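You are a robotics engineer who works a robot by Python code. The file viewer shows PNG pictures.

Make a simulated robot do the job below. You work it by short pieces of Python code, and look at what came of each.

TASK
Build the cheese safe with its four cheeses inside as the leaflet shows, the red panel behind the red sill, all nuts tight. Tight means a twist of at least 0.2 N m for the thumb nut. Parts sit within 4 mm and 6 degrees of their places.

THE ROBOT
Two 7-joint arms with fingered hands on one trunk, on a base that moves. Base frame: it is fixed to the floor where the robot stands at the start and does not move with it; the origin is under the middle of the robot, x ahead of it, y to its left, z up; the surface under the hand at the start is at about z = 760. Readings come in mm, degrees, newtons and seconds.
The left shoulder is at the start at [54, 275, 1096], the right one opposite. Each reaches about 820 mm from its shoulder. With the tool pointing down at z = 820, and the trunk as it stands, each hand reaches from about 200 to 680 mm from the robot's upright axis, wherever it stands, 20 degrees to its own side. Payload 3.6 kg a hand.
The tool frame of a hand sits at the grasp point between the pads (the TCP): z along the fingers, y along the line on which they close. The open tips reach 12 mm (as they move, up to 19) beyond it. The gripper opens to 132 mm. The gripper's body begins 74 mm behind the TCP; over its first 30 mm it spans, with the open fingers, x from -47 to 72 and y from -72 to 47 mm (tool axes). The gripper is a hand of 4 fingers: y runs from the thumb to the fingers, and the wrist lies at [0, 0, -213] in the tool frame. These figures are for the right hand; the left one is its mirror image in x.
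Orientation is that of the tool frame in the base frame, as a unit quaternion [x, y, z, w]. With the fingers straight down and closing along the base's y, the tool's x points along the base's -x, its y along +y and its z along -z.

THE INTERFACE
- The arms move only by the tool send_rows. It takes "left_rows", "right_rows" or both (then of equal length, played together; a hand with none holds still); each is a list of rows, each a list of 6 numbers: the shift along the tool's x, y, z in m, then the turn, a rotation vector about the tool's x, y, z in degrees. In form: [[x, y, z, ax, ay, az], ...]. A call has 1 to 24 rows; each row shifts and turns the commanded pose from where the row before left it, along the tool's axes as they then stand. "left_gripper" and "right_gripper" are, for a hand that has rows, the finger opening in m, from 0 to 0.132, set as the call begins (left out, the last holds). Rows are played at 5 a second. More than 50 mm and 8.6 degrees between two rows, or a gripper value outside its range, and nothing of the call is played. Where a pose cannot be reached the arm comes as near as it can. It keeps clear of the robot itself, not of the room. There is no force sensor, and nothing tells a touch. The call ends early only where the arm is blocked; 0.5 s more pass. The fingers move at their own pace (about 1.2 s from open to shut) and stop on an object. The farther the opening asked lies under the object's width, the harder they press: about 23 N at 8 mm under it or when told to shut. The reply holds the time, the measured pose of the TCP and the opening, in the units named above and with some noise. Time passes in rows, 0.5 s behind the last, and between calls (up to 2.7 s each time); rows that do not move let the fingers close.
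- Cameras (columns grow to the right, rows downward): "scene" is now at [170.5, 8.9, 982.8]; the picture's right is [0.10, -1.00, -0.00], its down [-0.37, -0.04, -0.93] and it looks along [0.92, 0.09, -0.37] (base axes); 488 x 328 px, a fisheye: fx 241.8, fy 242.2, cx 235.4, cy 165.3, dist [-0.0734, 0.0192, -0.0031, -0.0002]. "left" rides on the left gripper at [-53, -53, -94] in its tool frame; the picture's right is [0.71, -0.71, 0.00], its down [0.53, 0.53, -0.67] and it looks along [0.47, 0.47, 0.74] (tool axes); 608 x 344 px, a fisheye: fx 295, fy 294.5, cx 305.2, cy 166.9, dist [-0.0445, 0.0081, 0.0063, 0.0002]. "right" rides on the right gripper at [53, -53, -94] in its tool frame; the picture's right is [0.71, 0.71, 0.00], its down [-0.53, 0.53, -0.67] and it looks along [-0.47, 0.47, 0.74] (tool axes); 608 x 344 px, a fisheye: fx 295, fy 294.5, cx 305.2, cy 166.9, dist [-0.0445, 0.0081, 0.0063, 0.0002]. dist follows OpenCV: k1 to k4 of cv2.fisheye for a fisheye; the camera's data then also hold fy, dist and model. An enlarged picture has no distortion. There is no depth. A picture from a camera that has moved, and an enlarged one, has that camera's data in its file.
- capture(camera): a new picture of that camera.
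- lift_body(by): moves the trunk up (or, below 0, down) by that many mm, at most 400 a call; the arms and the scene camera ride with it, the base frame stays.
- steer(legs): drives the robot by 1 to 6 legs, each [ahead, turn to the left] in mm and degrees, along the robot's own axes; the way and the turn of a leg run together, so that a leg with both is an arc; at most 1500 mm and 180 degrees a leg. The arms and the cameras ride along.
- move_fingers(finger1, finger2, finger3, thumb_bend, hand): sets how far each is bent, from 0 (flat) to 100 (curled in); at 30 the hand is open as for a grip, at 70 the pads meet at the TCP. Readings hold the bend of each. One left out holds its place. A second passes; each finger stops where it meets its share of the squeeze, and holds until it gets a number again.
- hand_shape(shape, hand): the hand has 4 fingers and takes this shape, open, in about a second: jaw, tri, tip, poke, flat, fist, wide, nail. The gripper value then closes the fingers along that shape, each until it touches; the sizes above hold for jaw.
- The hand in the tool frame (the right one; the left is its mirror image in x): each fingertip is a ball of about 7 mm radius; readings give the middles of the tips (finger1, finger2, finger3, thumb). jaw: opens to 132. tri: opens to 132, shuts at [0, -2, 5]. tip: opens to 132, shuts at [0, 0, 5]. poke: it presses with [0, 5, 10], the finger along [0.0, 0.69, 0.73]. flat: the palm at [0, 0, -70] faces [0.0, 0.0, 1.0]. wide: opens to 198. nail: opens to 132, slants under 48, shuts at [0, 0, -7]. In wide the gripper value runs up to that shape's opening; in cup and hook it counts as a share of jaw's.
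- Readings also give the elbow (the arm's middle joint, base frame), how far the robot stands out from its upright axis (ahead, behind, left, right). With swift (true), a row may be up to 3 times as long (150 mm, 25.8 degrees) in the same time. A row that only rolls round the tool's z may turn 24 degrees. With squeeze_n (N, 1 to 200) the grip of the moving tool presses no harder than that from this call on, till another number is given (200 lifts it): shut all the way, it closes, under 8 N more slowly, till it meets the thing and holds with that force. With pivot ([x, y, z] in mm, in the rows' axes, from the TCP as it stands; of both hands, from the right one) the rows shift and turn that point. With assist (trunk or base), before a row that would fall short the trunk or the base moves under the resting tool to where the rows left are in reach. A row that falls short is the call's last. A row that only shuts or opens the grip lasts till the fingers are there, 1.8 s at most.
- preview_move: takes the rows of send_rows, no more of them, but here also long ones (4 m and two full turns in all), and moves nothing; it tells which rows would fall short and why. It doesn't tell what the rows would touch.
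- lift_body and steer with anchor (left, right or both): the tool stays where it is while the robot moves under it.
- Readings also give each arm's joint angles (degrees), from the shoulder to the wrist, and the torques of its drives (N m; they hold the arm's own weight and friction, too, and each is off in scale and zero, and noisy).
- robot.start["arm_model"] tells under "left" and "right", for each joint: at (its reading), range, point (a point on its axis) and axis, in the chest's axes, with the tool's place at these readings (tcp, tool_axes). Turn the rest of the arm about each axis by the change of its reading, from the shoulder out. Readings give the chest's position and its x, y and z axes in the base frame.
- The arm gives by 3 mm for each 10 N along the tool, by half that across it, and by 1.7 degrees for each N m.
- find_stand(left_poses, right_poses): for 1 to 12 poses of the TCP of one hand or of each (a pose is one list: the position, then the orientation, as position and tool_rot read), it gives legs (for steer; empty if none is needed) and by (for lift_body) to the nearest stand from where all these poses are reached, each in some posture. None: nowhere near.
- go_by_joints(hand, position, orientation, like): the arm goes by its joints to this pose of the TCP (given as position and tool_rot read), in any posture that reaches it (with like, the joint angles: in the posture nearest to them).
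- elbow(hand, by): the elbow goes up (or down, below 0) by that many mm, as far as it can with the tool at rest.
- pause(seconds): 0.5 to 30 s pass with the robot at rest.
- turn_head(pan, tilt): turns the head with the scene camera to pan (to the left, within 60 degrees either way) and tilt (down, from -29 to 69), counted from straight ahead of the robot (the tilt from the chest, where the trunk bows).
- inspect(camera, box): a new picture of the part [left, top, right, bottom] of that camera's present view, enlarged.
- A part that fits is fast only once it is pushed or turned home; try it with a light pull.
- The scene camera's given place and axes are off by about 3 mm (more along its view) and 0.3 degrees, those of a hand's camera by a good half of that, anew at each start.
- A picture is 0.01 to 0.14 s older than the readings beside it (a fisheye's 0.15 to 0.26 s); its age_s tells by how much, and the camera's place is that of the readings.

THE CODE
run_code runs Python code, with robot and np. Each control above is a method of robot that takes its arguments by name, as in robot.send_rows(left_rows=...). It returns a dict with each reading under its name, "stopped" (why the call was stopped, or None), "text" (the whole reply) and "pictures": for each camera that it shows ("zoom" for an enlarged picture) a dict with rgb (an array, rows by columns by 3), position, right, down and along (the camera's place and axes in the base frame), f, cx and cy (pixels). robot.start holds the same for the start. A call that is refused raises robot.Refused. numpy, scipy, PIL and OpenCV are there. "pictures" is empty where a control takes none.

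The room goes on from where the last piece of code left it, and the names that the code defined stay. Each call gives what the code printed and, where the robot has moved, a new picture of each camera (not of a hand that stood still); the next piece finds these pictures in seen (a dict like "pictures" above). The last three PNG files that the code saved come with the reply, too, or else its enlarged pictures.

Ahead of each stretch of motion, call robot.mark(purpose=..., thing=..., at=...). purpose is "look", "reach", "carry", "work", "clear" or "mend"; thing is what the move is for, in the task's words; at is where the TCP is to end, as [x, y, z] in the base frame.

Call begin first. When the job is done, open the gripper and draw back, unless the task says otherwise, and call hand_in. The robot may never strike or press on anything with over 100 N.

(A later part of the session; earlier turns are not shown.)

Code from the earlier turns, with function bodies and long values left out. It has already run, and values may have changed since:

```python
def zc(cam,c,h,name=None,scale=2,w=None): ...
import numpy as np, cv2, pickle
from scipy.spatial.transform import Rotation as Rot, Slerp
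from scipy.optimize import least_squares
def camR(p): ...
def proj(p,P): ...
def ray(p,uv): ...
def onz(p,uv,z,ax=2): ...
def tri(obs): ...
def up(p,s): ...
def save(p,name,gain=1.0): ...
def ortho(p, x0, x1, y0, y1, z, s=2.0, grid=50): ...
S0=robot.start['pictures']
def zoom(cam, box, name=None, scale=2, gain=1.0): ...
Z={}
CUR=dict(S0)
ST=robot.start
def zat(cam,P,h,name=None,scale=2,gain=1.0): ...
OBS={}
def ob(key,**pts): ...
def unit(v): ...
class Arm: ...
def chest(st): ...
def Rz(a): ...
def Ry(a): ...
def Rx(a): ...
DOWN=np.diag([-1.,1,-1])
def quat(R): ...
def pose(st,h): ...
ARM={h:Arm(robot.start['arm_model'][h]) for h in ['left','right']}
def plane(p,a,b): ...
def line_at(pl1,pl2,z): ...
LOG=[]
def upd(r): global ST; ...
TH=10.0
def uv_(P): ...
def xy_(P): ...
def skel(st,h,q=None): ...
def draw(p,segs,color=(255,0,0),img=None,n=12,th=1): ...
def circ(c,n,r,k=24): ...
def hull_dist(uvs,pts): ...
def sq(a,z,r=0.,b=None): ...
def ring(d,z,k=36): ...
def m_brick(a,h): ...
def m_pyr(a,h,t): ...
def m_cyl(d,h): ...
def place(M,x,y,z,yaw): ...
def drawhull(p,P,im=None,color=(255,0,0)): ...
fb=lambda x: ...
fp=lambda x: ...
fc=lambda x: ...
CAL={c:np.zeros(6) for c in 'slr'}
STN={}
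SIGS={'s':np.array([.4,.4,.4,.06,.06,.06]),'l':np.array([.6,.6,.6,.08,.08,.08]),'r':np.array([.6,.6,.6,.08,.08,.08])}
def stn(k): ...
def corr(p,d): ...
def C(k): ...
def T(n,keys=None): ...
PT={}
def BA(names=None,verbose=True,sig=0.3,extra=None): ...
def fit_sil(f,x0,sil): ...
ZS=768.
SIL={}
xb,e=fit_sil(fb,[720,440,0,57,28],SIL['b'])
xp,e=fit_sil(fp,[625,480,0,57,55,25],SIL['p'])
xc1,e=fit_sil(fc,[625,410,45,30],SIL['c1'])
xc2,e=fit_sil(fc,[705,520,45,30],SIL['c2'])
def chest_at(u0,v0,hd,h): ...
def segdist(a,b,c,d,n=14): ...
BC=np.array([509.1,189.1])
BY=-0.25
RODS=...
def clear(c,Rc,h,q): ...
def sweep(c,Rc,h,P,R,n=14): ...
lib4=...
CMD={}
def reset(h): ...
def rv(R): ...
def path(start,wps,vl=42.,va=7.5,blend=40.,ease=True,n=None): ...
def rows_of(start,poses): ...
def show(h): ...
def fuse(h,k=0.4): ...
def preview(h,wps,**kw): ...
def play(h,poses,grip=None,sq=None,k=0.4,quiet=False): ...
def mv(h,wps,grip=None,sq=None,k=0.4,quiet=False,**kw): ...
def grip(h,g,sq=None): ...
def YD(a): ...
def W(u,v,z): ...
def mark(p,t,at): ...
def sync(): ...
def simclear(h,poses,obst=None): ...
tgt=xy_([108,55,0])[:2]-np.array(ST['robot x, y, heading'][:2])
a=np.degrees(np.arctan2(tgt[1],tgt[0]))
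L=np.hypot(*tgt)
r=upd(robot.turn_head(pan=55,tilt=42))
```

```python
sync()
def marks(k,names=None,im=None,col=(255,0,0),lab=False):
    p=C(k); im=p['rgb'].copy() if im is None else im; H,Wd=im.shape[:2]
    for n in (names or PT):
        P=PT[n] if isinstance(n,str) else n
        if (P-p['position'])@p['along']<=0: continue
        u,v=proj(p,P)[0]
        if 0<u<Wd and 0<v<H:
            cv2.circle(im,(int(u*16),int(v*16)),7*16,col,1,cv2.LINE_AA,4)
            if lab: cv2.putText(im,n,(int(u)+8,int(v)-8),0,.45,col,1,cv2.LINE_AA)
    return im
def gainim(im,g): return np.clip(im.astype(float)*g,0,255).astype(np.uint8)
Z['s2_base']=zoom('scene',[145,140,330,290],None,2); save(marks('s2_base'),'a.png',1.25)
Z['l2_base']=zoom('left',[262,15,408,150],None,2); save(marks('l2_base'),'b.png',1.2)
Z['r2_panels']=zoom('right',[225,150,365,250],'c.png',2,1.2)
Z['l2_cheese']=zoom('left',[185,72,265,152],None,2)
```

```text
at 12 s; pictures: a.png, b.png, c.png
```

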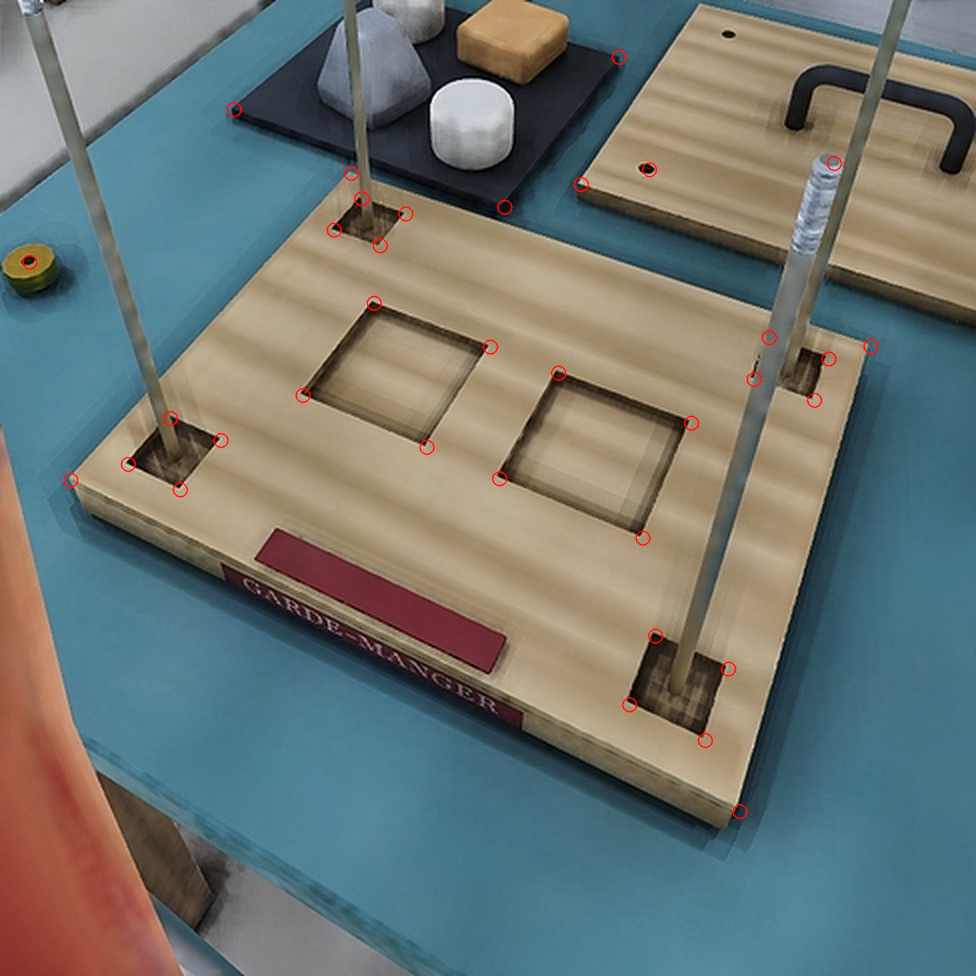

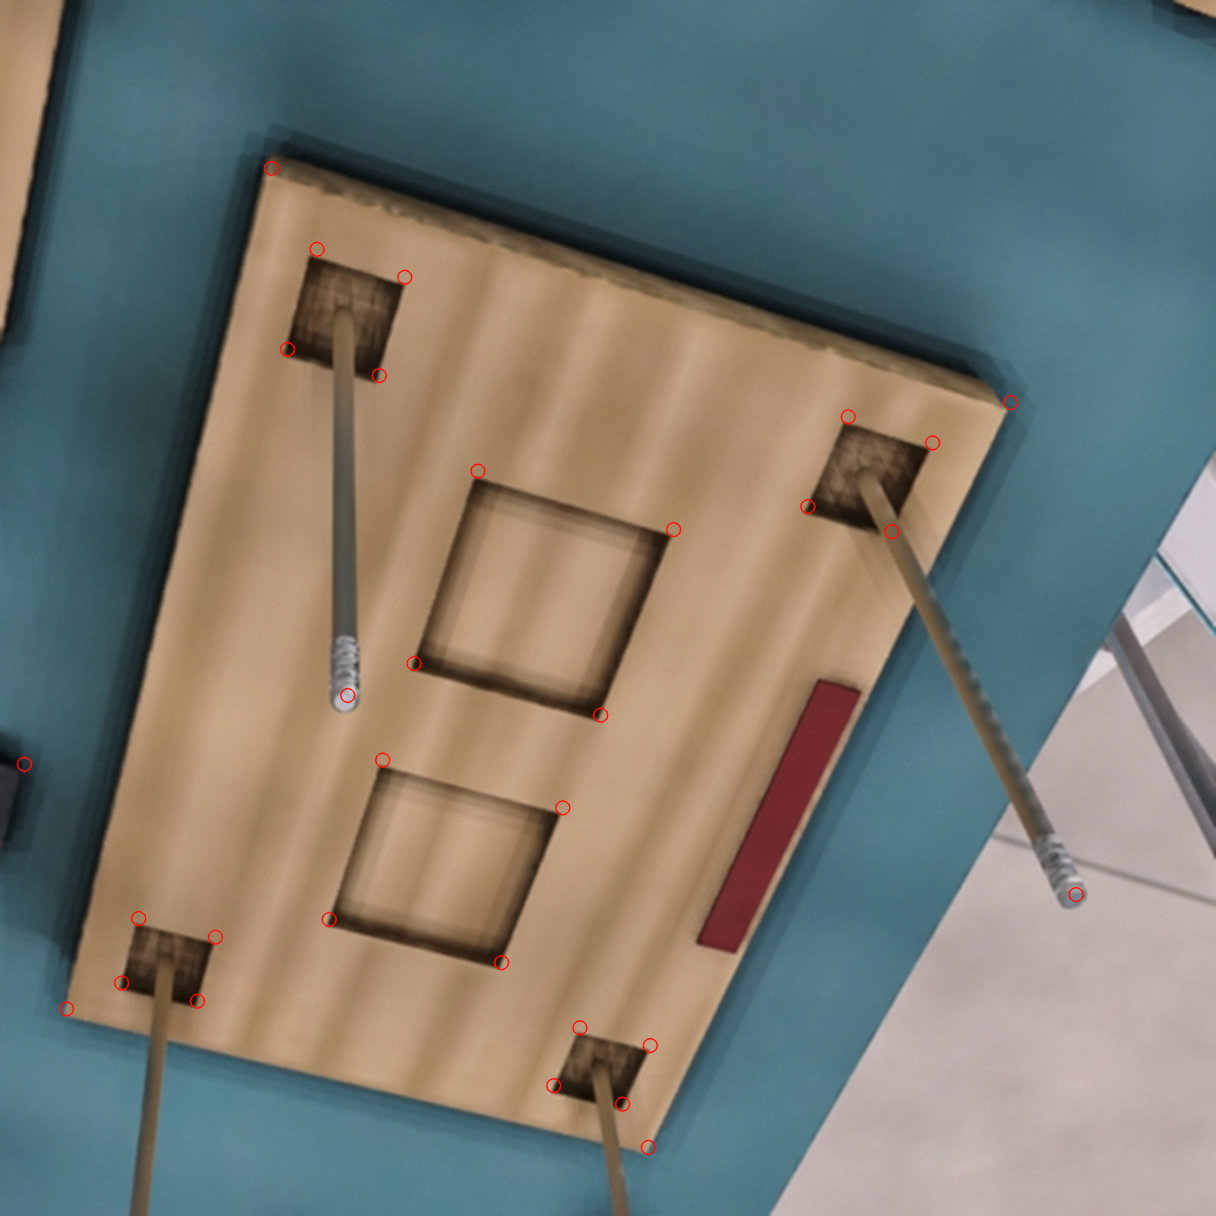

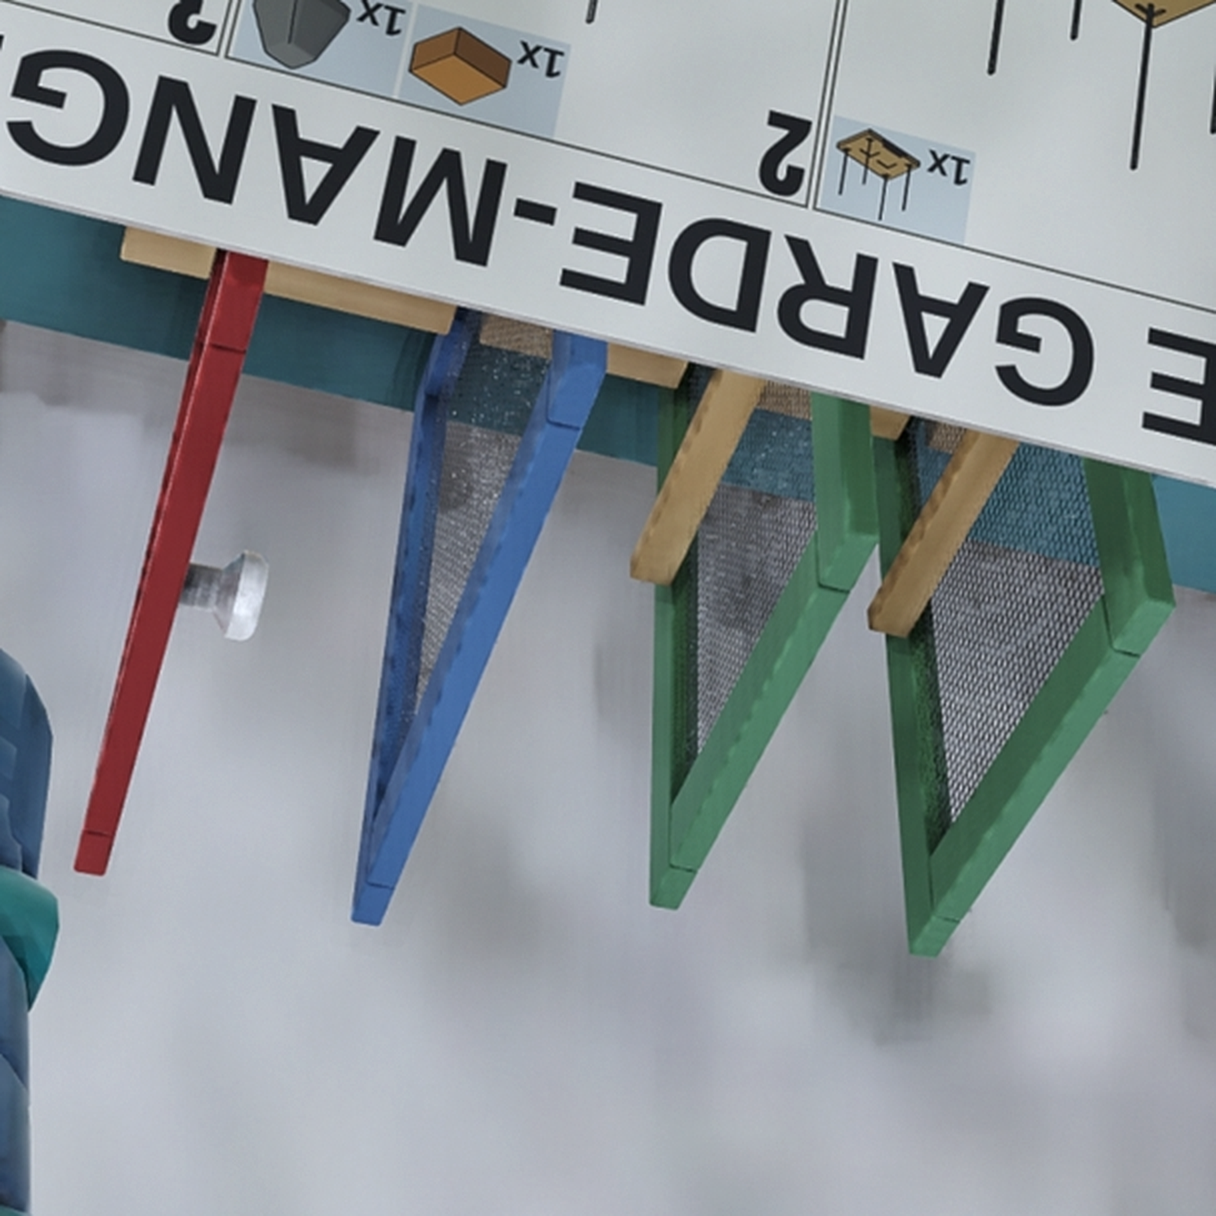

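```python
lib5=r'''
from scipy.ndimage import map_coordinates, gaussian_filter
def edge_fit(img,a,b,w=10,pol=0,t0=.12,t1=.88,n=24,sm=1.2):
    # img: float 2D. returns point, direction of the fitted line; pol>0: brighter on the left-normal side
    a=np.array(a,float); b=np.array(b,float); d=unit(b-a); nr=np.array([d[1],-d[0]]); ts=np.linspace(t0,t1,n); ss=np.arange(-w,w+.01,.5)
    P=a+ts[:,None,None]*(b-a)+ss[None,:,None]*nr
    ok=(P[...,0].min(1)>1)&(P[...,1].min(1)>1)&(P[...,0].max(1)<img.shape[1]-2)&(P[...,1].max(1)<img.shape[0]-2)
    if ok.sum()<6: return None
    P=P[ok]; ts=ts[ok]
    if img.ndim==3: V=np.stack([map_coordinates(img[...,c],[P[...,1],P[...,0]],order=1) for c in range(3)],-1); G=np.linalg.norm(np.gradient(gaussian_filter(V,(0,sm*2,0)),axis=1),axis=2)
    else:
        V=map_coordinates(img,[P[...,1],P[...,0]],order=1); G=np.gradient(gaussian_filter(V,(0,sm*2)),axis=1); G=np.abs(G) if pol==0 else G*pol
    best=None
    for s0 in ss[2:-2]:
        for sl in np.linspace(-4,4,9):
            idx=(s0+sl*(ts-.5)+w)*2; sc=np.median(map_coordinates(G,[np.arange(len(ts)),idx],order=1,mode='nearest'))
            if best is None or sc>best[0]: best=(sc,s0,sl)
    sc,s0,sl=best; pk=[]
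    for i,t in enumerate(ts):
        c=int(round((s0+sl*(t-.5)+w)*2)); lo=max(1,c-4); hi=min(len(ss)-1,c+5)
        if hi<=lo: continue
        j=lo+np.argmax(G[i,lo:hi]); den=G[i,j-1]-2*G[i,j]+G[i,j+1]
        if G[i,j]>.5*sc and den<0: pk.append((t,ss[j]+.25*np.clip((G[i,j-1]-G[i,j+1])/den,-1,1)))
    if len(pk)<5: return None
    pk=np.array(pk); f=least_squares(lambda x:x[0]+x[1]*(pk[:,0]-.5)-pk[:,1],[s0,sl],loss='cauchy',f_scale=.5).x
    return a+nr*(f[0]-.5*f[1]), b+nr*(f[0]+.5*f[1]), sc
def isect(l1,l2):
    A=np.array([l1[1]-l1[0],l2[0]-l2[1]]).T; t=np.linalg.solve(A,l2[0]-l1[0]); return l1[0]+t[0]*(l1[1]-l1[0])
def rect_obs(k,pre,w=10,pol=1,skip=()):
    p=C(k); g=p['rgb'].astype(float).mean(2); ns=[pre+s for s in ('FR','BR','BL','FL')]; uv=proj(p,[PT[n] for n in ns]); cen=uv.mean(0); L=[]
    for i in range(4):
        a,b=uv[i],uv[(i+1)%4]; d=b-a; s=np.sign(np.array([d[1],-d[0]])@(a-cen)); L.append(edge_fit(g,a,b,w,pol*s))
    out={}
    for i in range(4):
        if L[i-1] is not None and L[i] is not None and ns[i][-2:] not in skip: out[ns[i]]=isect(L[i-1],L[i])
    print(k,pre,{n[-2:]:(out[n]-uv[ns.index(n)]).round(1).tolist() for n in out}); ob(k,**out)
'''
open('lib5.py','w').write(lib5); exec(lib5)
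for pre in ['pL_','pR_','sFR_','sFL_','sBL_','sBR_']:
    for k in ['l2_base','l1_base','l0_base','s2_base','s1_base']:
        if (k,pre) in [('s2_base','sBR_'),('l1_base','sBR_'),('l0_base','sBR_')]: continue
        rect_obs(k,pre,w=11 if k[0]=='l' else 6)
ob('l2_base',rodFR=(1071,898),rodBR=(344,701))
ob('s2_base',rodFR=(828,160))
ob('r2_panels',g1FL=(1173,603),g1FR=(1136,597),g1BL=(936,956),g1BR=(908,952))
BA()
```

```text
l2_base pL_ {'FR': [-2.1, 5.8], 'BR': [-2.9, 5.0], 'BL': [-2.3, 5.8], 'FL': [-2.5, 5.9]}
l1_base pL_ {'FR': [-0.6, 0.1], 'BR': [-1.1, -1.1], 'BL': [-0.6, 0.2], 'FL': [-1.3, 0.4]}
l0_base pL_ {'FR': [-0.5, 0.3], 'BR': [-1.0, -0.7], 'BL': [-0.3, 0.4], 'FL': [-0.9, 0.2]}
s2_base pL_ {'FR': [-2.6, -1.6], 'BR': [-1.7, -1.9], 'BL': [-2.6, -1.8], 'FL': [-3.3, -1.8]}
s1_base pL_ {'FR': [-1.1, 0.3], 'BR': [-0.2, -0.6], 'BL': [-1.3, -0.6], 'FL': [-2.6, 0.3]}
l2_base pR_ {'FR': [-2.1, 5.5], 'BR': [-3.5, 5.5], 'BL': [-2.6, 5.6], 'FL': [-3.2, 5.7]}
l1_base pR_ {'FR': [0.3, -0.4], 'BR': [-1.0, -0.9], 'BL': [-0.7, -0.9], 'FL': [-1.8, -0.4]}
l0_base pR_ {'FR': [-0.0, -0.2], 'BR': [-1.2, -0.7], 'BL': [-0.6, -0.3], 'FL': [-1.6, -0.2]}
s2_base pR_ {'FR': [-2.5, -1.7], 'BR': [-2.1, -2.8], 'BL': [-2.5, -2.5], 'FL': [-2.9, -2.7]}
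s1_base pR_ {'FR': [-0.4, 0.8], 'BR': [-0.3, -0.8], 'BL': [-0.9, -0.7], 'FL': [-1.7, -0.2]}
l2_base sFR_ {'FR': [-2.7, 6.2], 'BR': [-4.0, 4.6], 'BL': [-3.1, 5.9], 'FL': [-3.5, 6.6]}
l1_base sFR_ {'FR': [-0.4, 0.2], 'BR': [-1.2, -1.1], 'BL': [-0.6, -0.5], 'FL': [-0.8, 0.2]}
l0_base sFR_ {'FR': [-0.7, 0.2], 'BR': [-1.6, -1.2], 'BL': [-1.0, -0.1], 'FL': [-0.5, -0.2]}
s2_base sFR_ {'FR': [-2.7, -3.4], 'BR': [-2.8, -3.9], 'BL': [-2.9, -3.9], 'FL': [-2.9, -3.7]}
s1_base sFR_ {'FR': [-0.8, -0.0], 'BR': [-0.6, -0.4], 'BL': [-1.9, -0.9], 'FL': [-2.2, -0.2]}
l2_base sFL_ {'FR': [-1.4, 4.6], 'BR': [-2.3, 4.7], 'BL': [-1.9, 6.5], 'FL': [-1.3, 5.8]}
l1_base sFL_ {'FR': [0.1, -0.7], 'BR': [-1.1, -0.9], 'BL': [-1.4, 1.1], 'FL': [-0.2, 0.1]}
l0_base sFL_ {'FR': [0.1, -0.6], 'BR': [-0.9, -0.9], 'BL': [-0.9, 1.3], 'FL': [0.1, -0.3]}
s2_base sFL_ {'FR': [-1.1, -1.6], 'BR': [-0.9, -2.3], 'BL': [-2.4, -3.9], 'FL': [-2.4, -1.5]}
s1_base sFL_ {'FR': [0.1, -0.6], 'BR': [0.3, -1.4], 'BL': [-3.4, -2.3], 'FL': [-1.9, 0.2]}
l2_base sBL_ {'FR': [-1.9, 5.7], 'BR': [-2.5, 5.0], 'BL': [-1.6, 5.9], 'FL': [-2.0, 6.0]}
l1_base sBL_ {'FR': [-0.4, 0.0], 'BR': [-1.1, -1.1], 'BL': [-0.4, 0.4], 'FL': [-1.2, 0.0]}
l0_base sBL_ {'FR': [0.1, 0.5], 'BR': [-0.6, -0.5], 'BL': [-0.3, 0.3], 'FL': [-1.0, 0.2]}
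s2_base sBL_ {'FR': [-2.2, -0.5], 'BR': [-1.8, -1.1], 'BL': [-2.2, -1.8], 'FL': [-2.8, -1.4]}
s1_base sBL_ {'FR': [-0.6, 0.5], 'BR': [0.2, -0.2], 'BL': [-0.9, -0.6], 'FL': [-1.4, -0.3]}
l2_base sBR_ {'FR': [-0.3, 7.7], 'BR': [-7.3, 5.6], 'BL': [-3.6, 5.6], 'FL': [-3.8, 7.4]}
s1_base sBR_ {'FR': [-0.5, 0.2], 'BR': [-0.6, -0.6], 'BL': [-0.3, -0.6], 'FL': [-1.8, 0.1]}
s [ 0.36  2.99 -0.08 -0.11  0.03 -0.05] +- [0.79 1.03 0.84 0.09 0.09 0.08]
l [-0.22  0.41 -0.98  0.07 -0.03  0.02] +- [0.83 0.83 1.03 0.08 0.08 0.08]
r [ 0.15 -0.04 -0.29 -0.02  0.09  0.02] +- [0.93 0.84 1.06 0.08 0.09 0.09]
rms 0.39195912373067404 max station [0.49 0.14 0.19 0.09 0.04 0.03]
at 12 s; pictures: none, as the robot has not moved
```

```python
xb,e=fit_sil(fb,xb,SIL['b']); xp,e=fit_sil(fp,xp,SIL['p']); xc1,e=fit_sil(fc,xc1,SIL['c1']); xc2,e=fit_sil(fc,xc2,SIL['c2']); print(xb,xp,xc1,xc2)
im=None
for P in [fb(xb),fp(xp),fc(xc1),fc(xc2)]: im=drawhull(C('l2_cheese'),P,im)
save(im,'a.png',1.2)
for pre in ['pL_','pR_','sFR_','sFL_','sBL_','sBR_']: print(pre,uv_(np.mean([PT[pre+s] for s in ('FR','BR','BL','FL')],0)))
print([ (n,uv_(PT[n])) for n in ('rodFR','rodBR','rodFL')])
reset('left'); reset('right')
Rp=Rz(xp[2])@DOWN; Pp=np.array([xp[0],xp[1],768+20+12])
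wps=[(W(690,330,1130),Rp),(Pp+[0,0,110],Rp)]
print(preview('left',wps+[(Pp,Rp)])); simclear('left',path(CMD['left'],wps+[(Pp,Rp)]))
```

```text
[722.96 439.98   2.92  53.65  26.65] [634.17 482.76 -12.78  55.01  55.04  27.06] [628.97 404.12  48.13  34.11] [710.71 517.33  48.43  34.11]
pL_ [509.33 238.22 786.  ]
pR_ [508.9  142.29 785.75]
sFR_ [428.66  80.61 785.75]
sFL_ [429.6  300.64 786.15]
sBL_ [589.54 299.83 786.26]
sBR_ [588.47  79.87 785.89]
[('rodFR', array([ 428.79,   80.2 , 1021.29])), ('rodBR', array([ 588.5 ,   79.57, 1021.23])), ('rodFL', array([ 429.25,  299.99, 1021.76]))]
every row is in reach
left fingertips at the last pose, as now bent (base frame): [[705.0, 465.0, 796.0], [650.0, 553.0, 796.0], [562.0, 498.0, 796.0], [617.0, 410.0, 796.0]]
min clearance 74, max ik err 0.0 last q [ 35.  72. -70.  75. -94.  52. -73.] elbow [ 515.  487. 1195.]
at 12 s; pictures: scene, a.png
```

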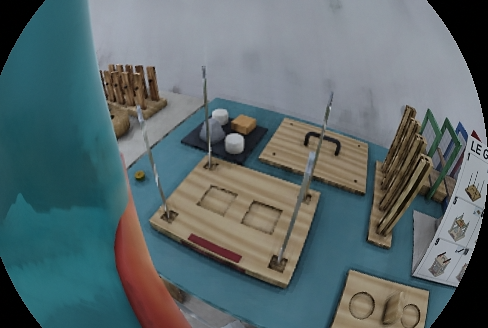

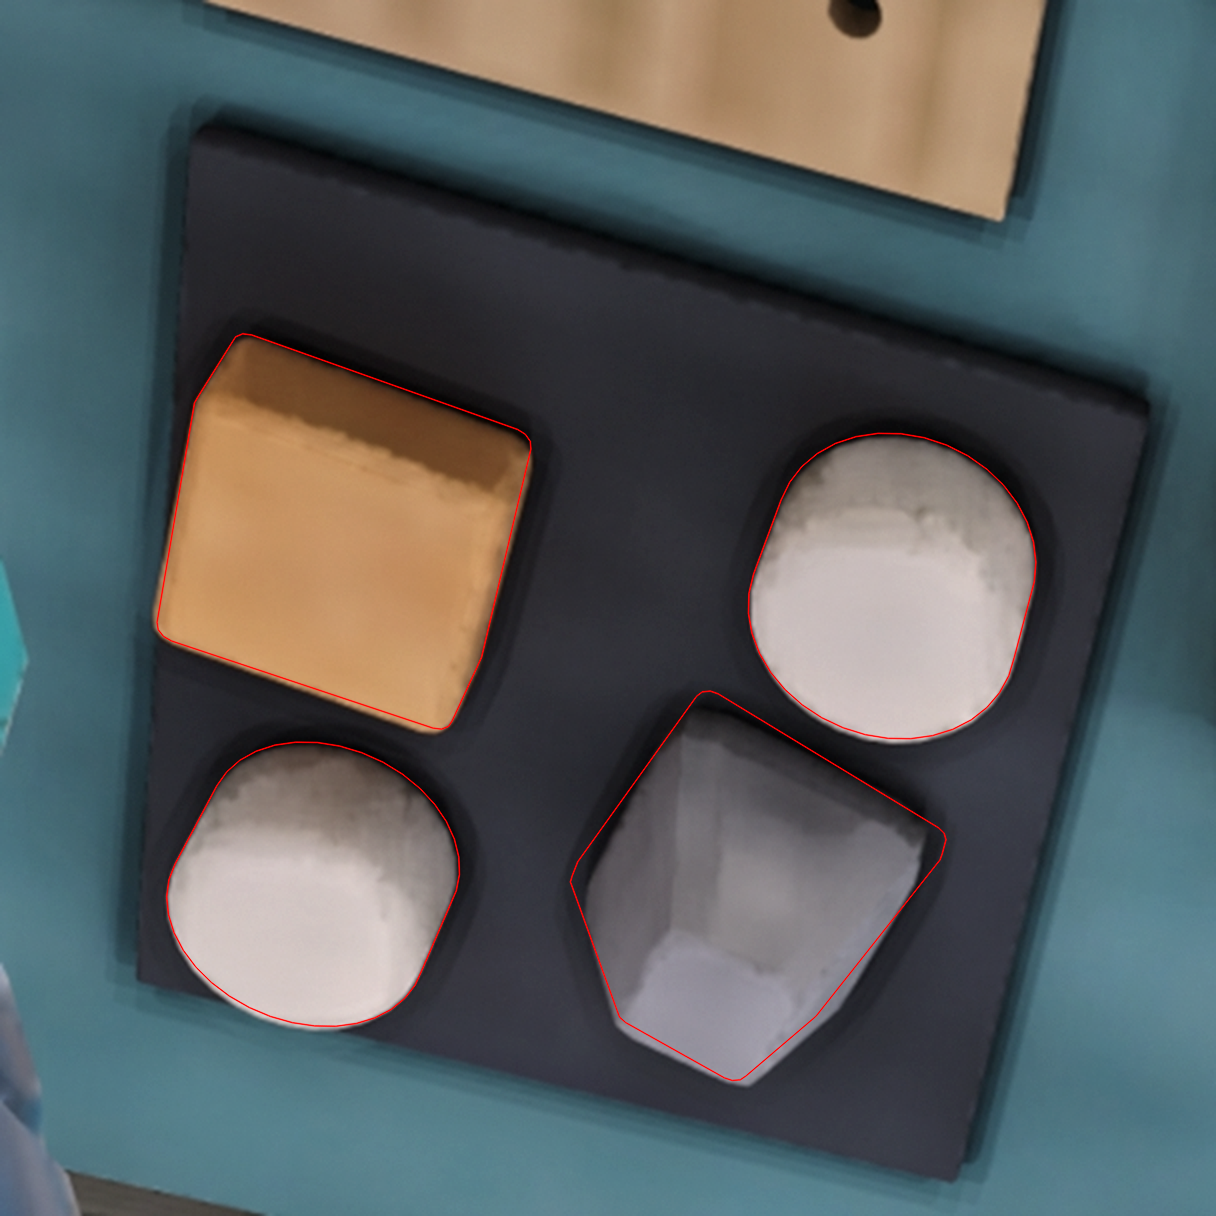

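```python
mark('reach','the grey pyramid cheese',Pp)
mv('left',[(W(700,345,1130),Rp),(Pp+[0,0,75],Rp)],grip=64,blend=80)
print(ST['left_fingertips'])
```

```text
left t=16 uv [708.4 363.1 875.6] d_uv [ 0.  -2.2  0.6] d_rot [-0.19  0.17 -0.31] gap 64.4 elbow [ 521.  496. 1273.] q [ 52.  83. -88.  87. -85.  50. -71.] tq [10.92, 7.56, 4.72, -1.59, 0.32, 0.05, 0.13]
[[-39.8, 0.3, 4.5], [0.3, 39.3, 4.7], [39.0, -0.3, 5.4], [0.3, -38.7, 5.0]]
at 16 s; pictures: scene, left
```

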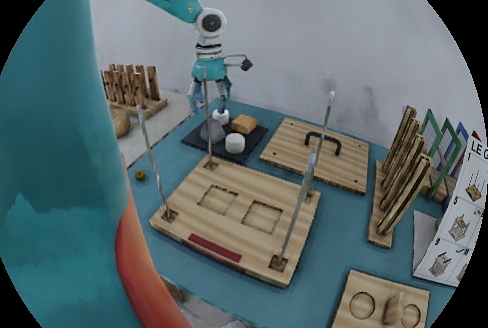

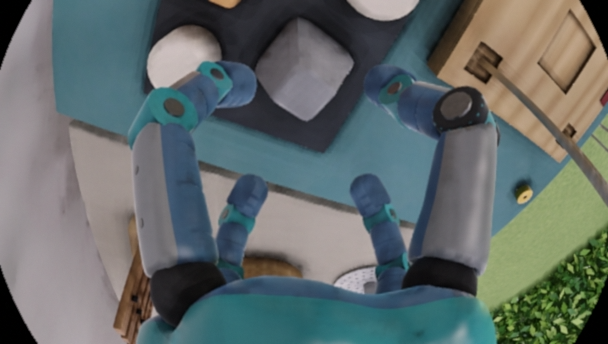

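```python
sync()
Z['s2_hand']=zoom('scene',[175,50,255,150],None,2)
p=C('s2_hand'); P,R=pose(ST,'left'); segs=[]
for d in [(1,0),(0,1),(-1,0),(0,-1)]:
    for r in (39,60): segs.append((P+R@[d[0]*r,d[1]*r,5],P+R@[d[0]*r,d[1]*r,-75]))
    for z in (5,-15,-35,-55,-75): segs.append((P+R@[d[0]*39,d[1]*39,z],P+R@[d[0]*60,d[1]*60,z]))
im=draw(p,segs,(255,255,0),n=2)
for t in ST['left_fingertips']: im=draw(p,circ(P+R@t,P-p['position'],7),(255,0,0),im,2)
save(im,'a.png',1.3)
Z['l3_pyr']=zoom('left',[235,5,375,135],None,2); save(drawhull(C('l3_pyr'),fp(xp)),'b.png',1.2)
```

```text
at 16 s; pictures: a.png, b.png
```

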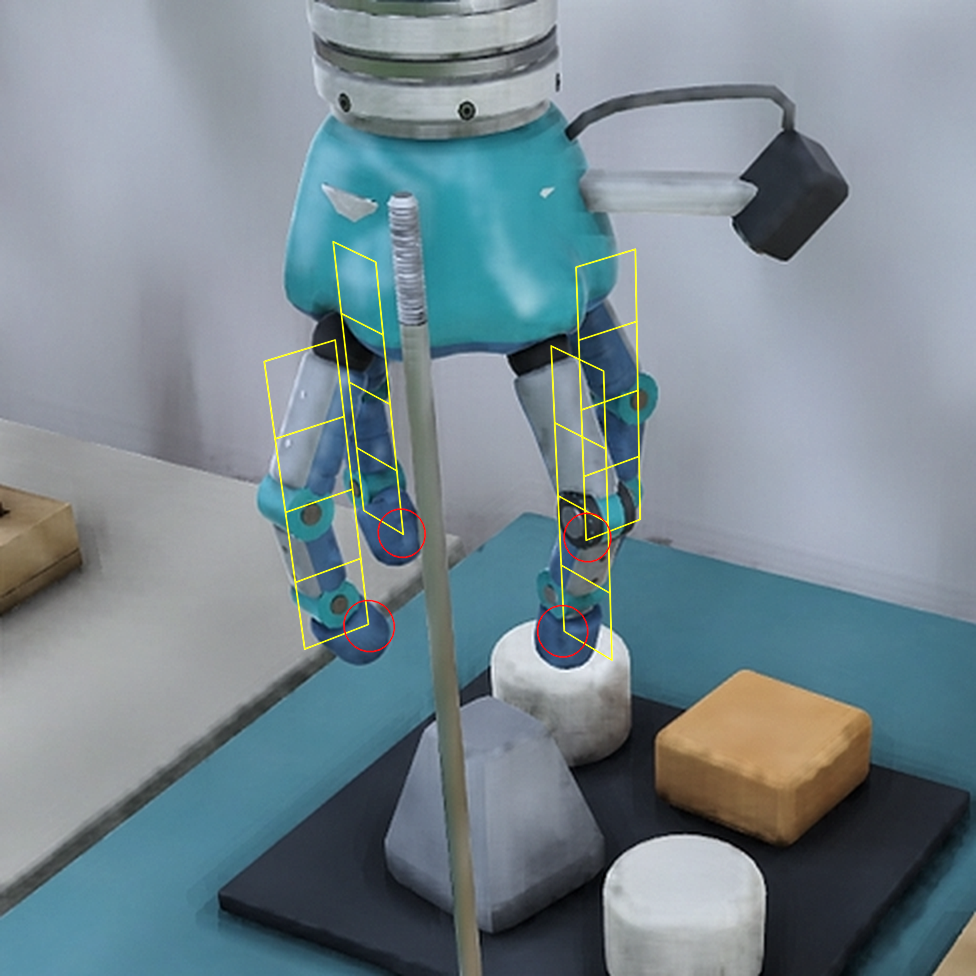

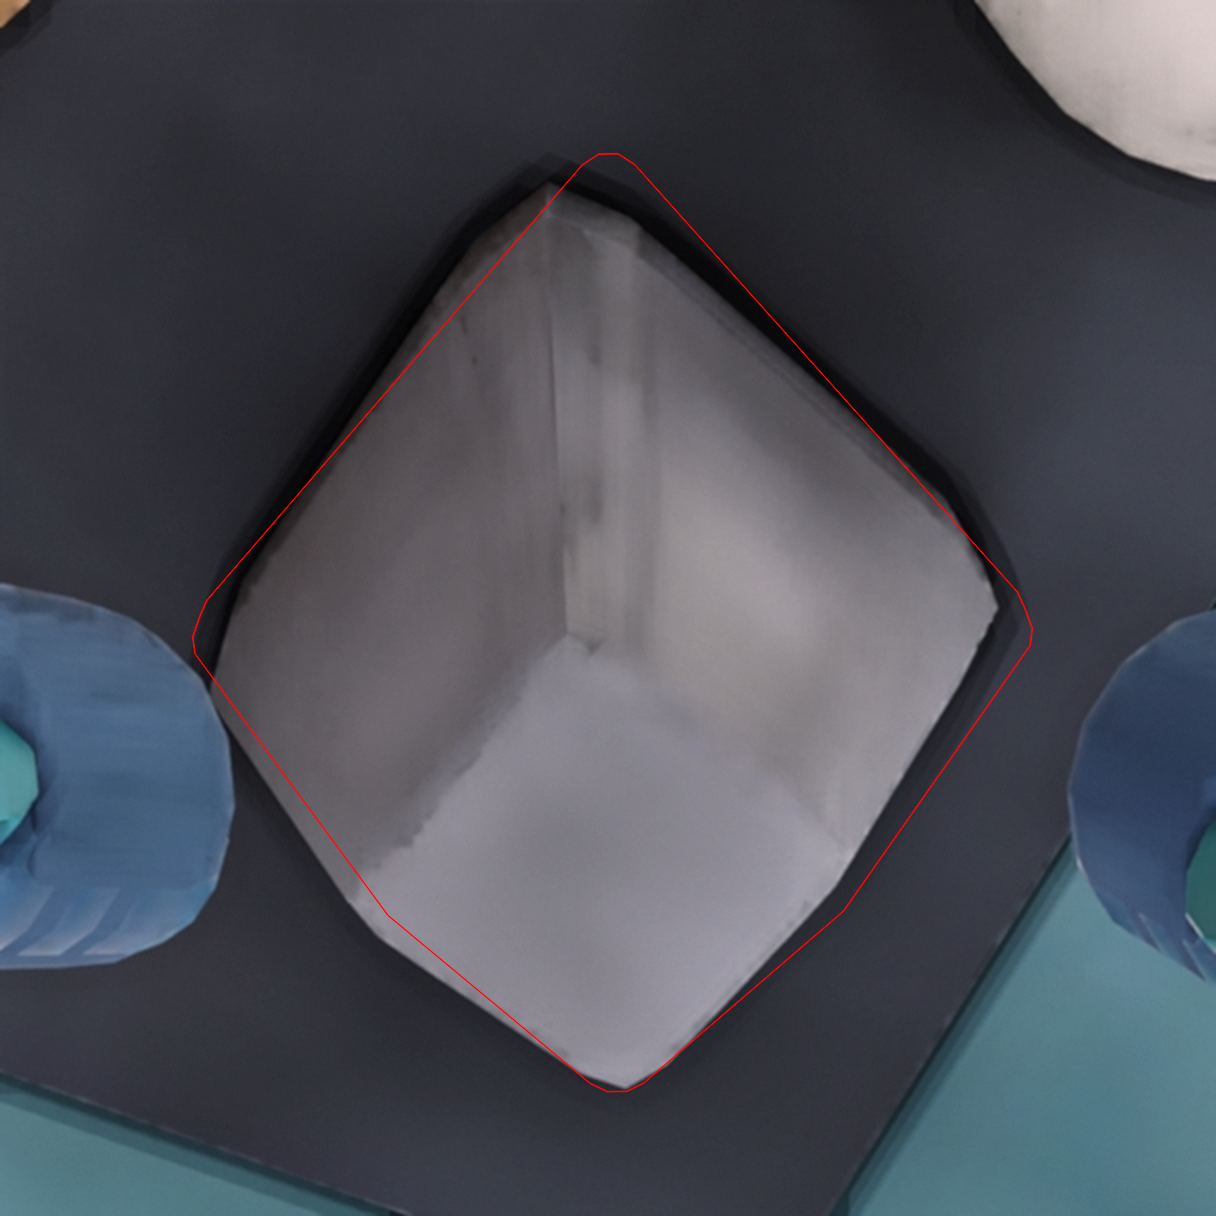

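```python
def sq3(a,z,r):
    return np.array([[sx*(a/2-r)+r*np.cos(t),sy*(a/2-r)+r*np.sin(t),z] for k,(sx,sy) in enumerate([(1,1),(-1,1),(-1,-1),(1,-1)]) for t in np.radians(np.linspace(0,90,3)+90*k)])
def m_pyr(a,h,t,r=8): return np.r_[sq3(a-3,0,r),sq3(a,6,r),sq3(t,h-2,r*t/a),sq3(t-3,h,r*t/a)]
fp=lambda x: place(m_pyr(x[3],x[4],x[5],x[6]),x[0],x[1],ZS,x[2])
SIL['p']['l3_pyr']=[(550,185),(632,219),(790,360),(945,500),(997,605),(920,735),(835,888),(730,990),(626,1087),(500,1020),(380,938),(290,810),(210,690),(245,580),(360,410),(470,250)]
SIL['p']['s2_hand']=[(490,697),(535,712),(575,790),(605,850),(595,882),(545,912),(492,930),(420,900),(385,850),(405,785),(425,730)]
xp,e=fit_sil(fp,[*xp[:2],-8,54,55,27,8],SIL['p']); print(xp,e)
Rp=Rz(xp[2])@DOWN; Pp=np.array([xp[0],xp[1],768+24+5])
mv('left',[(Pp+[0,0,40],Rp),(Pp,Rp,20)],grip=55,vl=25)
grip('left',0,sq=8)
```

```text
[634.6  483.49  -6.7   56.85  53.96  28.75   9.66] 0.7090011243144514
left t=18 uv [707.7 364.7 798.2] d_uv [-1.2 -1.3  1.2] d_rot [-0.05 -0.22 -0.18] gap 54.9 elbow [ 536.  467. 1222.] q [ 47.  73. -92.  75. -85.  43. -67.] tq [10.86, 7.89, 4.1, -1.6, 0.12, -0.11, 0.23]
left t=19 uv [707.8 364.8 798.3] d_uv [-0.6 -0.6  0.8] d_rot [ 0.08 -0.16 -0.11] gap 43.3 elbow [ 536.  467. 1222.] q [ 47.  73. -92.  75. -85.  43. -67.] tq [10.73, 7.84, 3.69, -1.65, 0.1, 0.04, 0.19]
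  tips [[-29.0, -0.8, 5.3], [0.3, 28.7, 4.4], [27.5, -0.6, 4.6], [-0.2, -26.9, 5.2]] bend [56.0, 57.0, 58.0, 57.0]
at 19 s; pictures: scene, left
```

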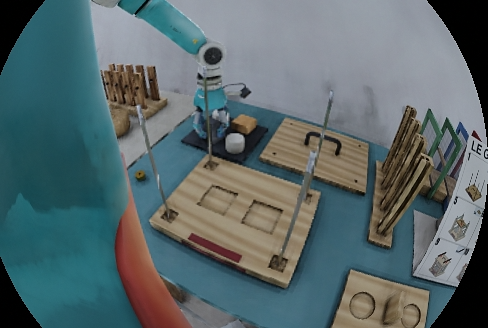

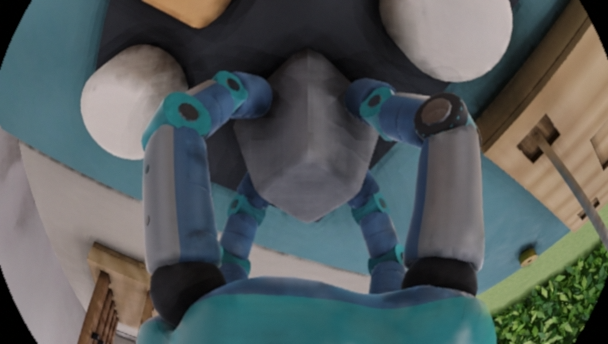

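```python
BY=-0.27
Rq=YD(BY); off=Rq@np.array([-.75,.9,0]); Pq=W(509.3,238.2,811.5)-off
P0=CMD['left'][0]
wps=[(P0+[0,0,30],Rp,20),(np.r_[P0[:2],1085],Rp),(np.r_[Pq[:2],1085],Rq),(Pq+[0,0,25],Rq)]
print(preview('left',wps+[(Pq,Rq)])); simclear('left',path(CMD['left'],wps+[(Pq,Rq)]))
mark('carry','the grey pyramid cheese',Pq)
mv('left',wps[:3]+[(np.r_[Pq[:2],930],Rq)],blend=50)
```

```text
every row is in reach
left fingertips at the last pose, as now bent (base frame): [[488.0, 327.0, 807.0], [455.0, 350.0, 807.0], [433.0, 317.0, 807.0], [464.0, 295.0, 807.0]]
min clearance 34, max ik err 0.0 last q [  30.   69.  -73.  120. -130.   64.    3.] elbow [ 503.  489. 1171.]
left t=23 uv [506.2 237.3 929.1] d_uv [-2.3  0.  -0.9] d_rot [ 0.01  0.11 -0.21] gap 41.1 elbow [ 495.  518. 1220.] q [  28.   79.  -55.  137. -116.   77.    3.] tq [8.24, 7.19, 4.7, 1.49, 0.16, 0.04, 0.24]
at 23 s; pictures: scene, left
```

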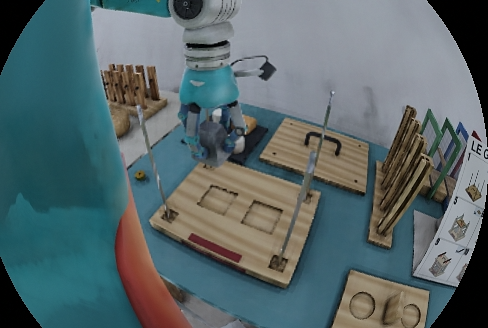

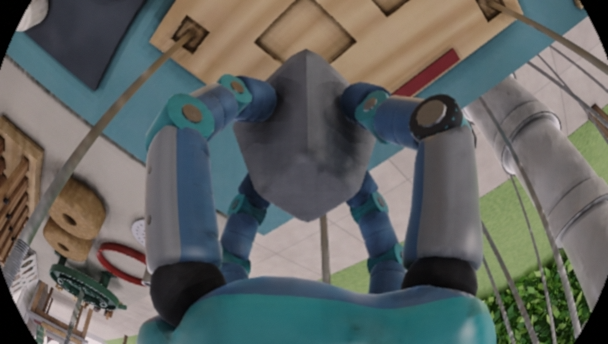

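```python
sync(); print(ST['left_fingertips'])
simclear('left',path(CMD['left'],[(Pq,Rq)]))
mv('left',[(Pq+[0,0,14],Rq)],vl=30)
Z['s2_pl']=zoom('scene',[185,160,250,225],None,2)
P,R=pose(ST,'left'); tips=np.array(ST['left_fingertips']); cen=np.array([(tips[0,0]+tips[2,0])/2,(tips[1,1]+tips[3,1])/2,0])
M=place(m_pyr(*xp[3:]),*(P+R@cen)[:2],P[2]-30,TH+BY)
im=drawhull(C('s2_pl'),M); save(marks('s2_pl',im=im,col=(255,255,0)),'a.png',1.3)
```

```text
[[-28.4, 0.2, 5.5], [1.0, 28.1, 5.7], [25.9, 0.3, 5.0], [-0.2, -26.9, 5.2]]
min clearance 28, max ik err 0.0 last q [  21.   67.  -63.  120. -131.   69.   -1.] elbow [ 483.  499. 1149.]
left t=25 uv [511.6 236.6 824.7] d_uv [ 3.  -0.7 -0.8] d_rot [-0.1   0.12 -0.21] gap 41.1 elbow [ 484.  501. 1153.] q [  22.   68.  -62.  122. -130.   70.   -1.] tq [7.72, 7.42, 4.44, 2.29, 0.14, -0.07, 0.2]
at 25 s; pictures: scene, left, a.png
```

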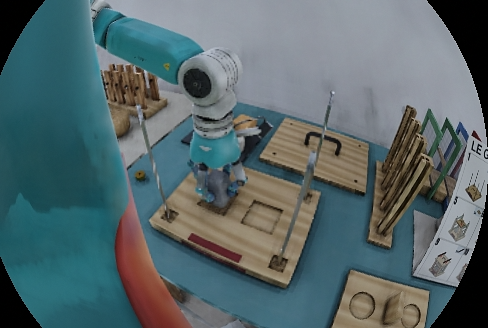

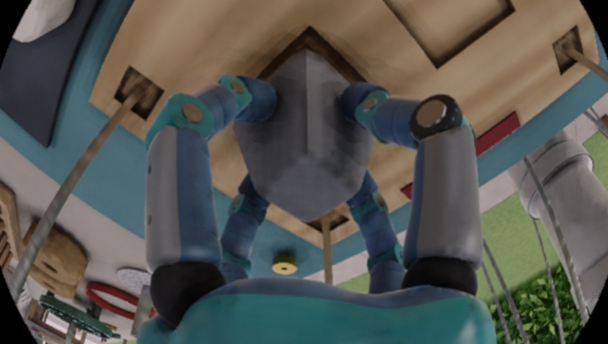

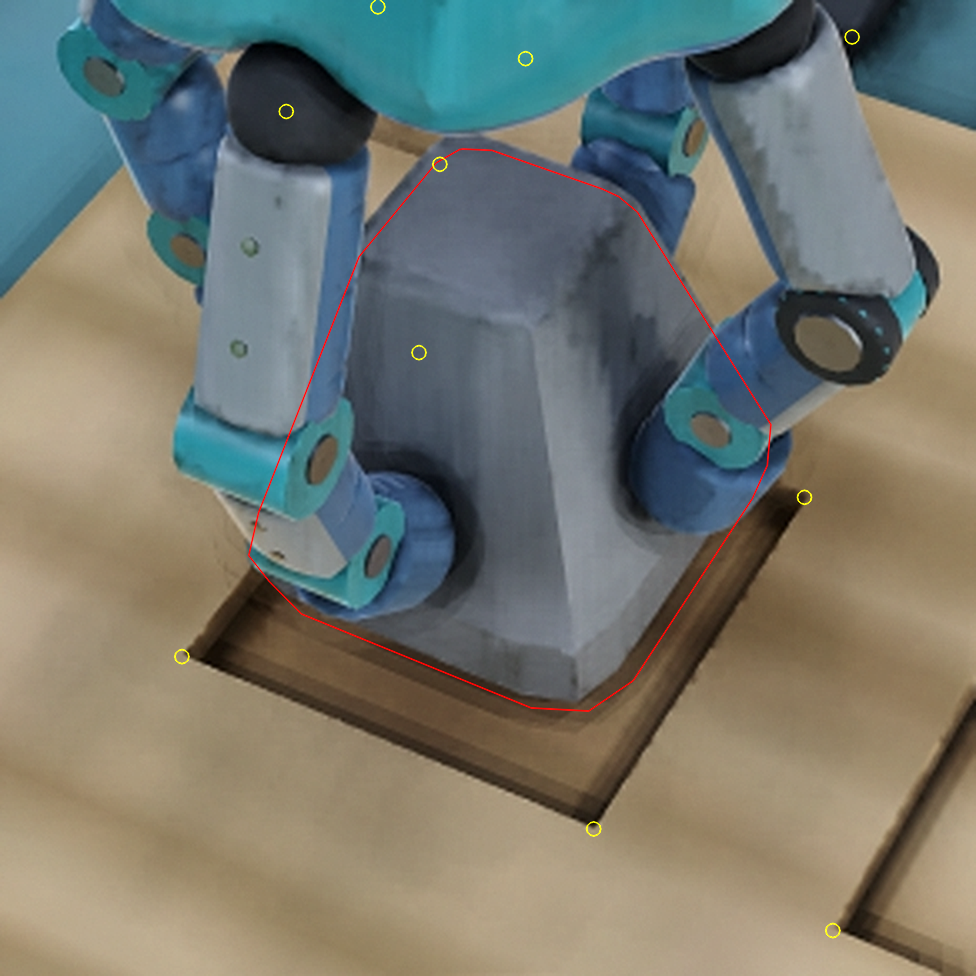

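```python
sync()
def locate(keys,sig=0.25,sp=None):
    keys=[keys] if isinstance(keys,str) else keys; s=stn(keys[0]); c=keys[0][0]
    o=[(k,n,OBS[n][k]) for k in keys for n in OBS if k in OBS[n] and n in PT]
    sp=SIGS[c]*1.3 if sp is None else sp
    def res(d):
        out=[]
        for k,n,uv in o:
            p=corr(Z[k],CAL[c]+d); out.append(np.cross(PT[n]-p['position'],ray(p,uv))/sig)
        return np.r_[np.concatenate(out),d/sp]
    f=least_squares(res,np.zeros(6),loss='soft_l1'); STN[s]=f.x; print('locate',keys,f.x,'rms',np.sqrt(np.mean(f.fun**2)).round(2))
Z['l4_pl']=zoom('left',[225,10,395,180],None,2); save(marks('l4_pl',im=drawhull(C('l4_pl'),M),col=(255,255,0)),'a.png',1.3)
def fkpose(h,st=None):
    st=st or ST; c,Rc=chest(st); p,R=ARM[h].fk(st[h+'_joint angles']); return c+Rc@p,Rc@R
for L in LOG[-7:]:
    if 'left_position' in L and 'chest position' in L: print(L['clock'],uv_(pose(L,'left')[0]),uv_(fkpose('left',L)[0]-pose(L,'left')[0]),L['chest position'])
print(uv_(CMD['left'][0]),uv_(Pq))
```

```text
10.1 [ 618.41  -28.11 1314.6 ] [-2.16  1.34  2.04] [97.1, 91.6, 1273.1]
11.7 [ 618.76  -27.87 1314.9 ] [-2.2   2.11  2.3 ] [96.6, 91.5, 1273.1]
16.5 [708.41 363.1  875.6 ] [-1.38 -0.24  3.1 ] [97.0, 90.2, 1274.2]
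17.7 [707.67 364.65 798.2 ] [-0.92  0.9   2.22] [97.1, 90.3, 1273.8]
18.8 [707.81 364.83 798.3 ] [-0.95  0.2   1.93] [97.0, 90.0, 1273.8]
23.4 [506.2 237.3 929.1] [-0.9   0.72  3.26] [97.1, 90.3, 1274.1]
24.8 [511.55 236.56 824.7 ] [-1.8   0.89  3.27] [97.1, 90.3, 1274.1]
[509.75 237.01 825.18] [508.55 237.3  811.5 ]
at 25 s; pictures: a.png
```

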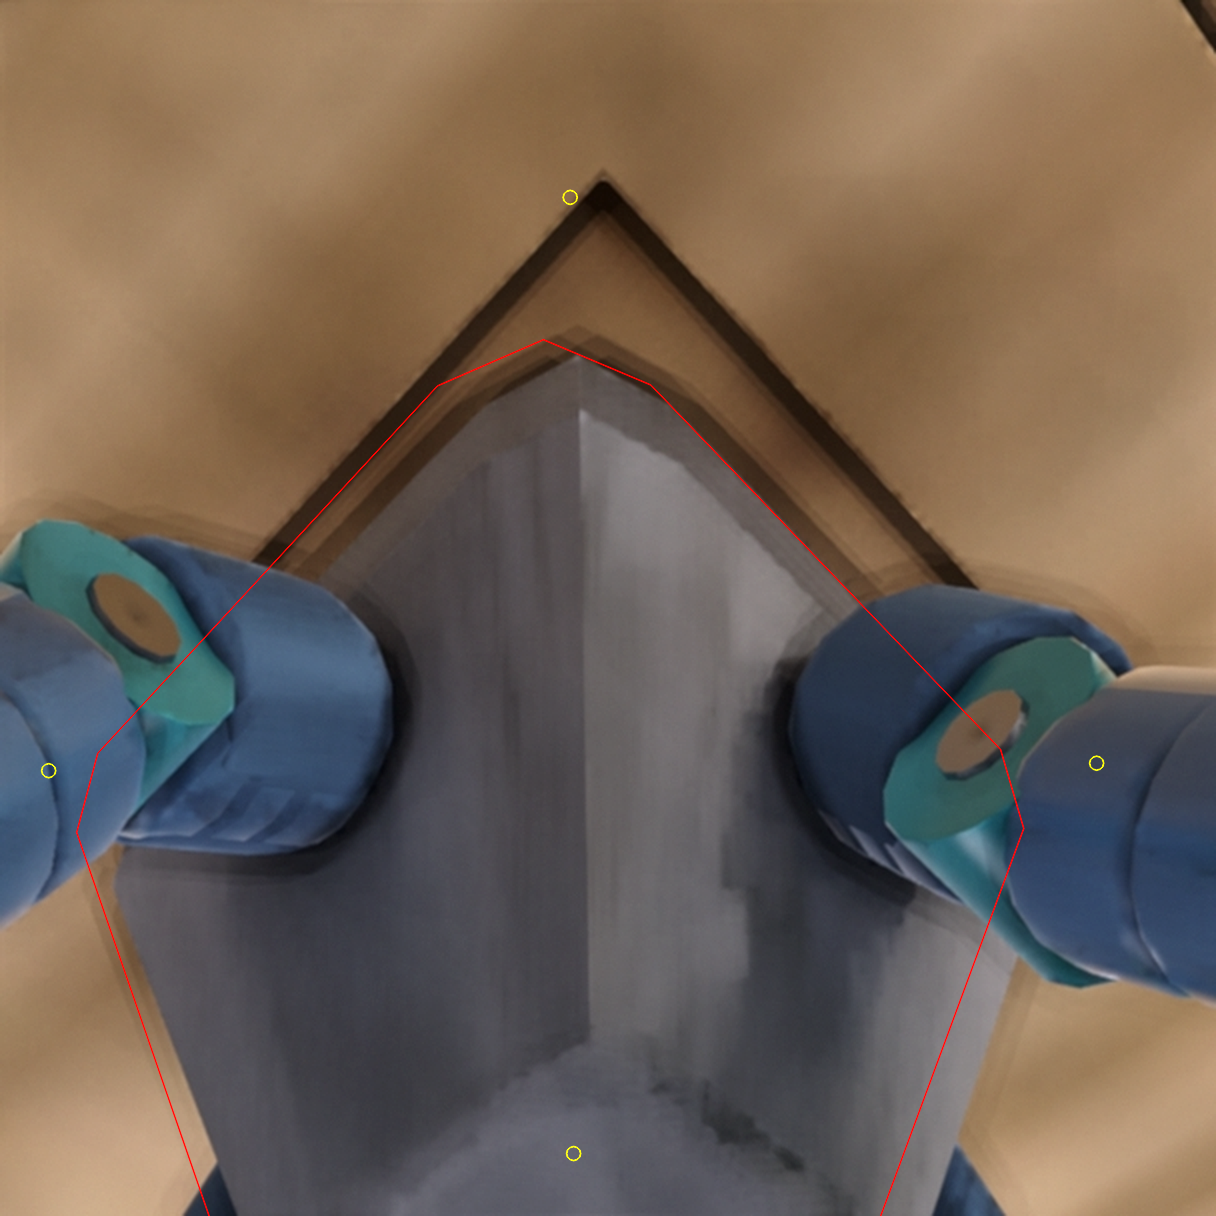

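```python
def mount(st,h,p):
    P,R=pose(st,h); return R.T@(p['position']-P), R.T@camR(p)
MNT={h:mount(robot.start,h,S0[h]) for h in ('left','right')}
print(MNT)
def toolof(p,h):
    t,Rm=MNT[h]; R=camR(p)@Rm.T; return p['position']-R@t,R
for k in ['l2_base','l3_pyr','l4_pl']:
    P,R=toolof(Z[k],'left'); print(k,uv_(P),Z[k]['age_s'])
print(uv_(toolof(CUR['left'],'left')[0]))
r=robot.capture(camera='left'); print(r['text'],r['taken'])
```

```text
{'left': (array([-53.71, -53.69, -94.5 ]), array([[ 0.71,  0.53,  0.47],
       [-0.71,  0.53,  0.47],
       [ 0.  , -0.67,  0.74]])), 'right': (array([ 53.7, -55.2, -94.2]), array([[ 0.71, -0.53, -0.47],
       [ 0.71,  0.53,  0.47],
       [-0.  , -0.67,  0.74]]))}
l2_base [ 619.    -27.8  1314.85] 0.212
l3_pyr [709.39 363.1  874.14] 0.218
l4_pl [510.54 236.53 823.49] 0.238
[510.54 236.53 823.49]
taken
at 25 s; pictures: none, as the robot has not moved
```

```python
for i in range(3):
    r=upd(robot.pause(seconds=0.5)); P,R=pose(ST,'left'); print(r['clock'],uv_(P),uv_(rv(R@Rq.T)),uv_(fkpose('left')[0]),r['left_joint angles'],r['left_elbow'])
r=robot.capture(camera='left'); upd(r); p=r['pictures']['left']; print(uv_(toolof(p,'left')[0]))
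Z['l5_a']=zoom('left',[100,45,185,135],None,2); Z['l5_b']=zoom('left',[380,0,530,80],None,2); Z['l5_pl']=zoom('left',[225,10,395,180],None,2)
print(uv_(toolof(Z['l5_a'],'left')[0]))
save(marks('l5_a',col=(255,255,0)),'a.png',1.2); save(marks('l5_b',col=(255,255,0)),'b.png',1.2)
```

```text
25.3 [511.49 236.78 825.1 ] [-0.1   0.12 -0.21] [510.09 237.8  828.39] [21.6, 68.3, -61.5, 122.0, -129.6, 70.2, -1.3] [389.8, 577.7, 1153.2]
25.8 [511.59 236.76 825.2 ] [ 0.01  0.11 -0.21] [509.73 237.81 828.37] [21.6, 68.3, -61.5, 122.0, -129.5, 70.2, -1.3] [389.8, 577.7, 1153.2]
26.3 [511.59 236.76 825.2 ] [ 0.01  0.11 -0.21] [509.72 237.82 828.37] [21.6, 68.3, -61.5, 122.0, -129.5, 70.2, -1.3] [389.8, 577.7, 1153.2]
[510.6  236.74 823.99]
[510.6  236.74 823.99]
at 26 s; pictures: scene, a.png, b.png
```

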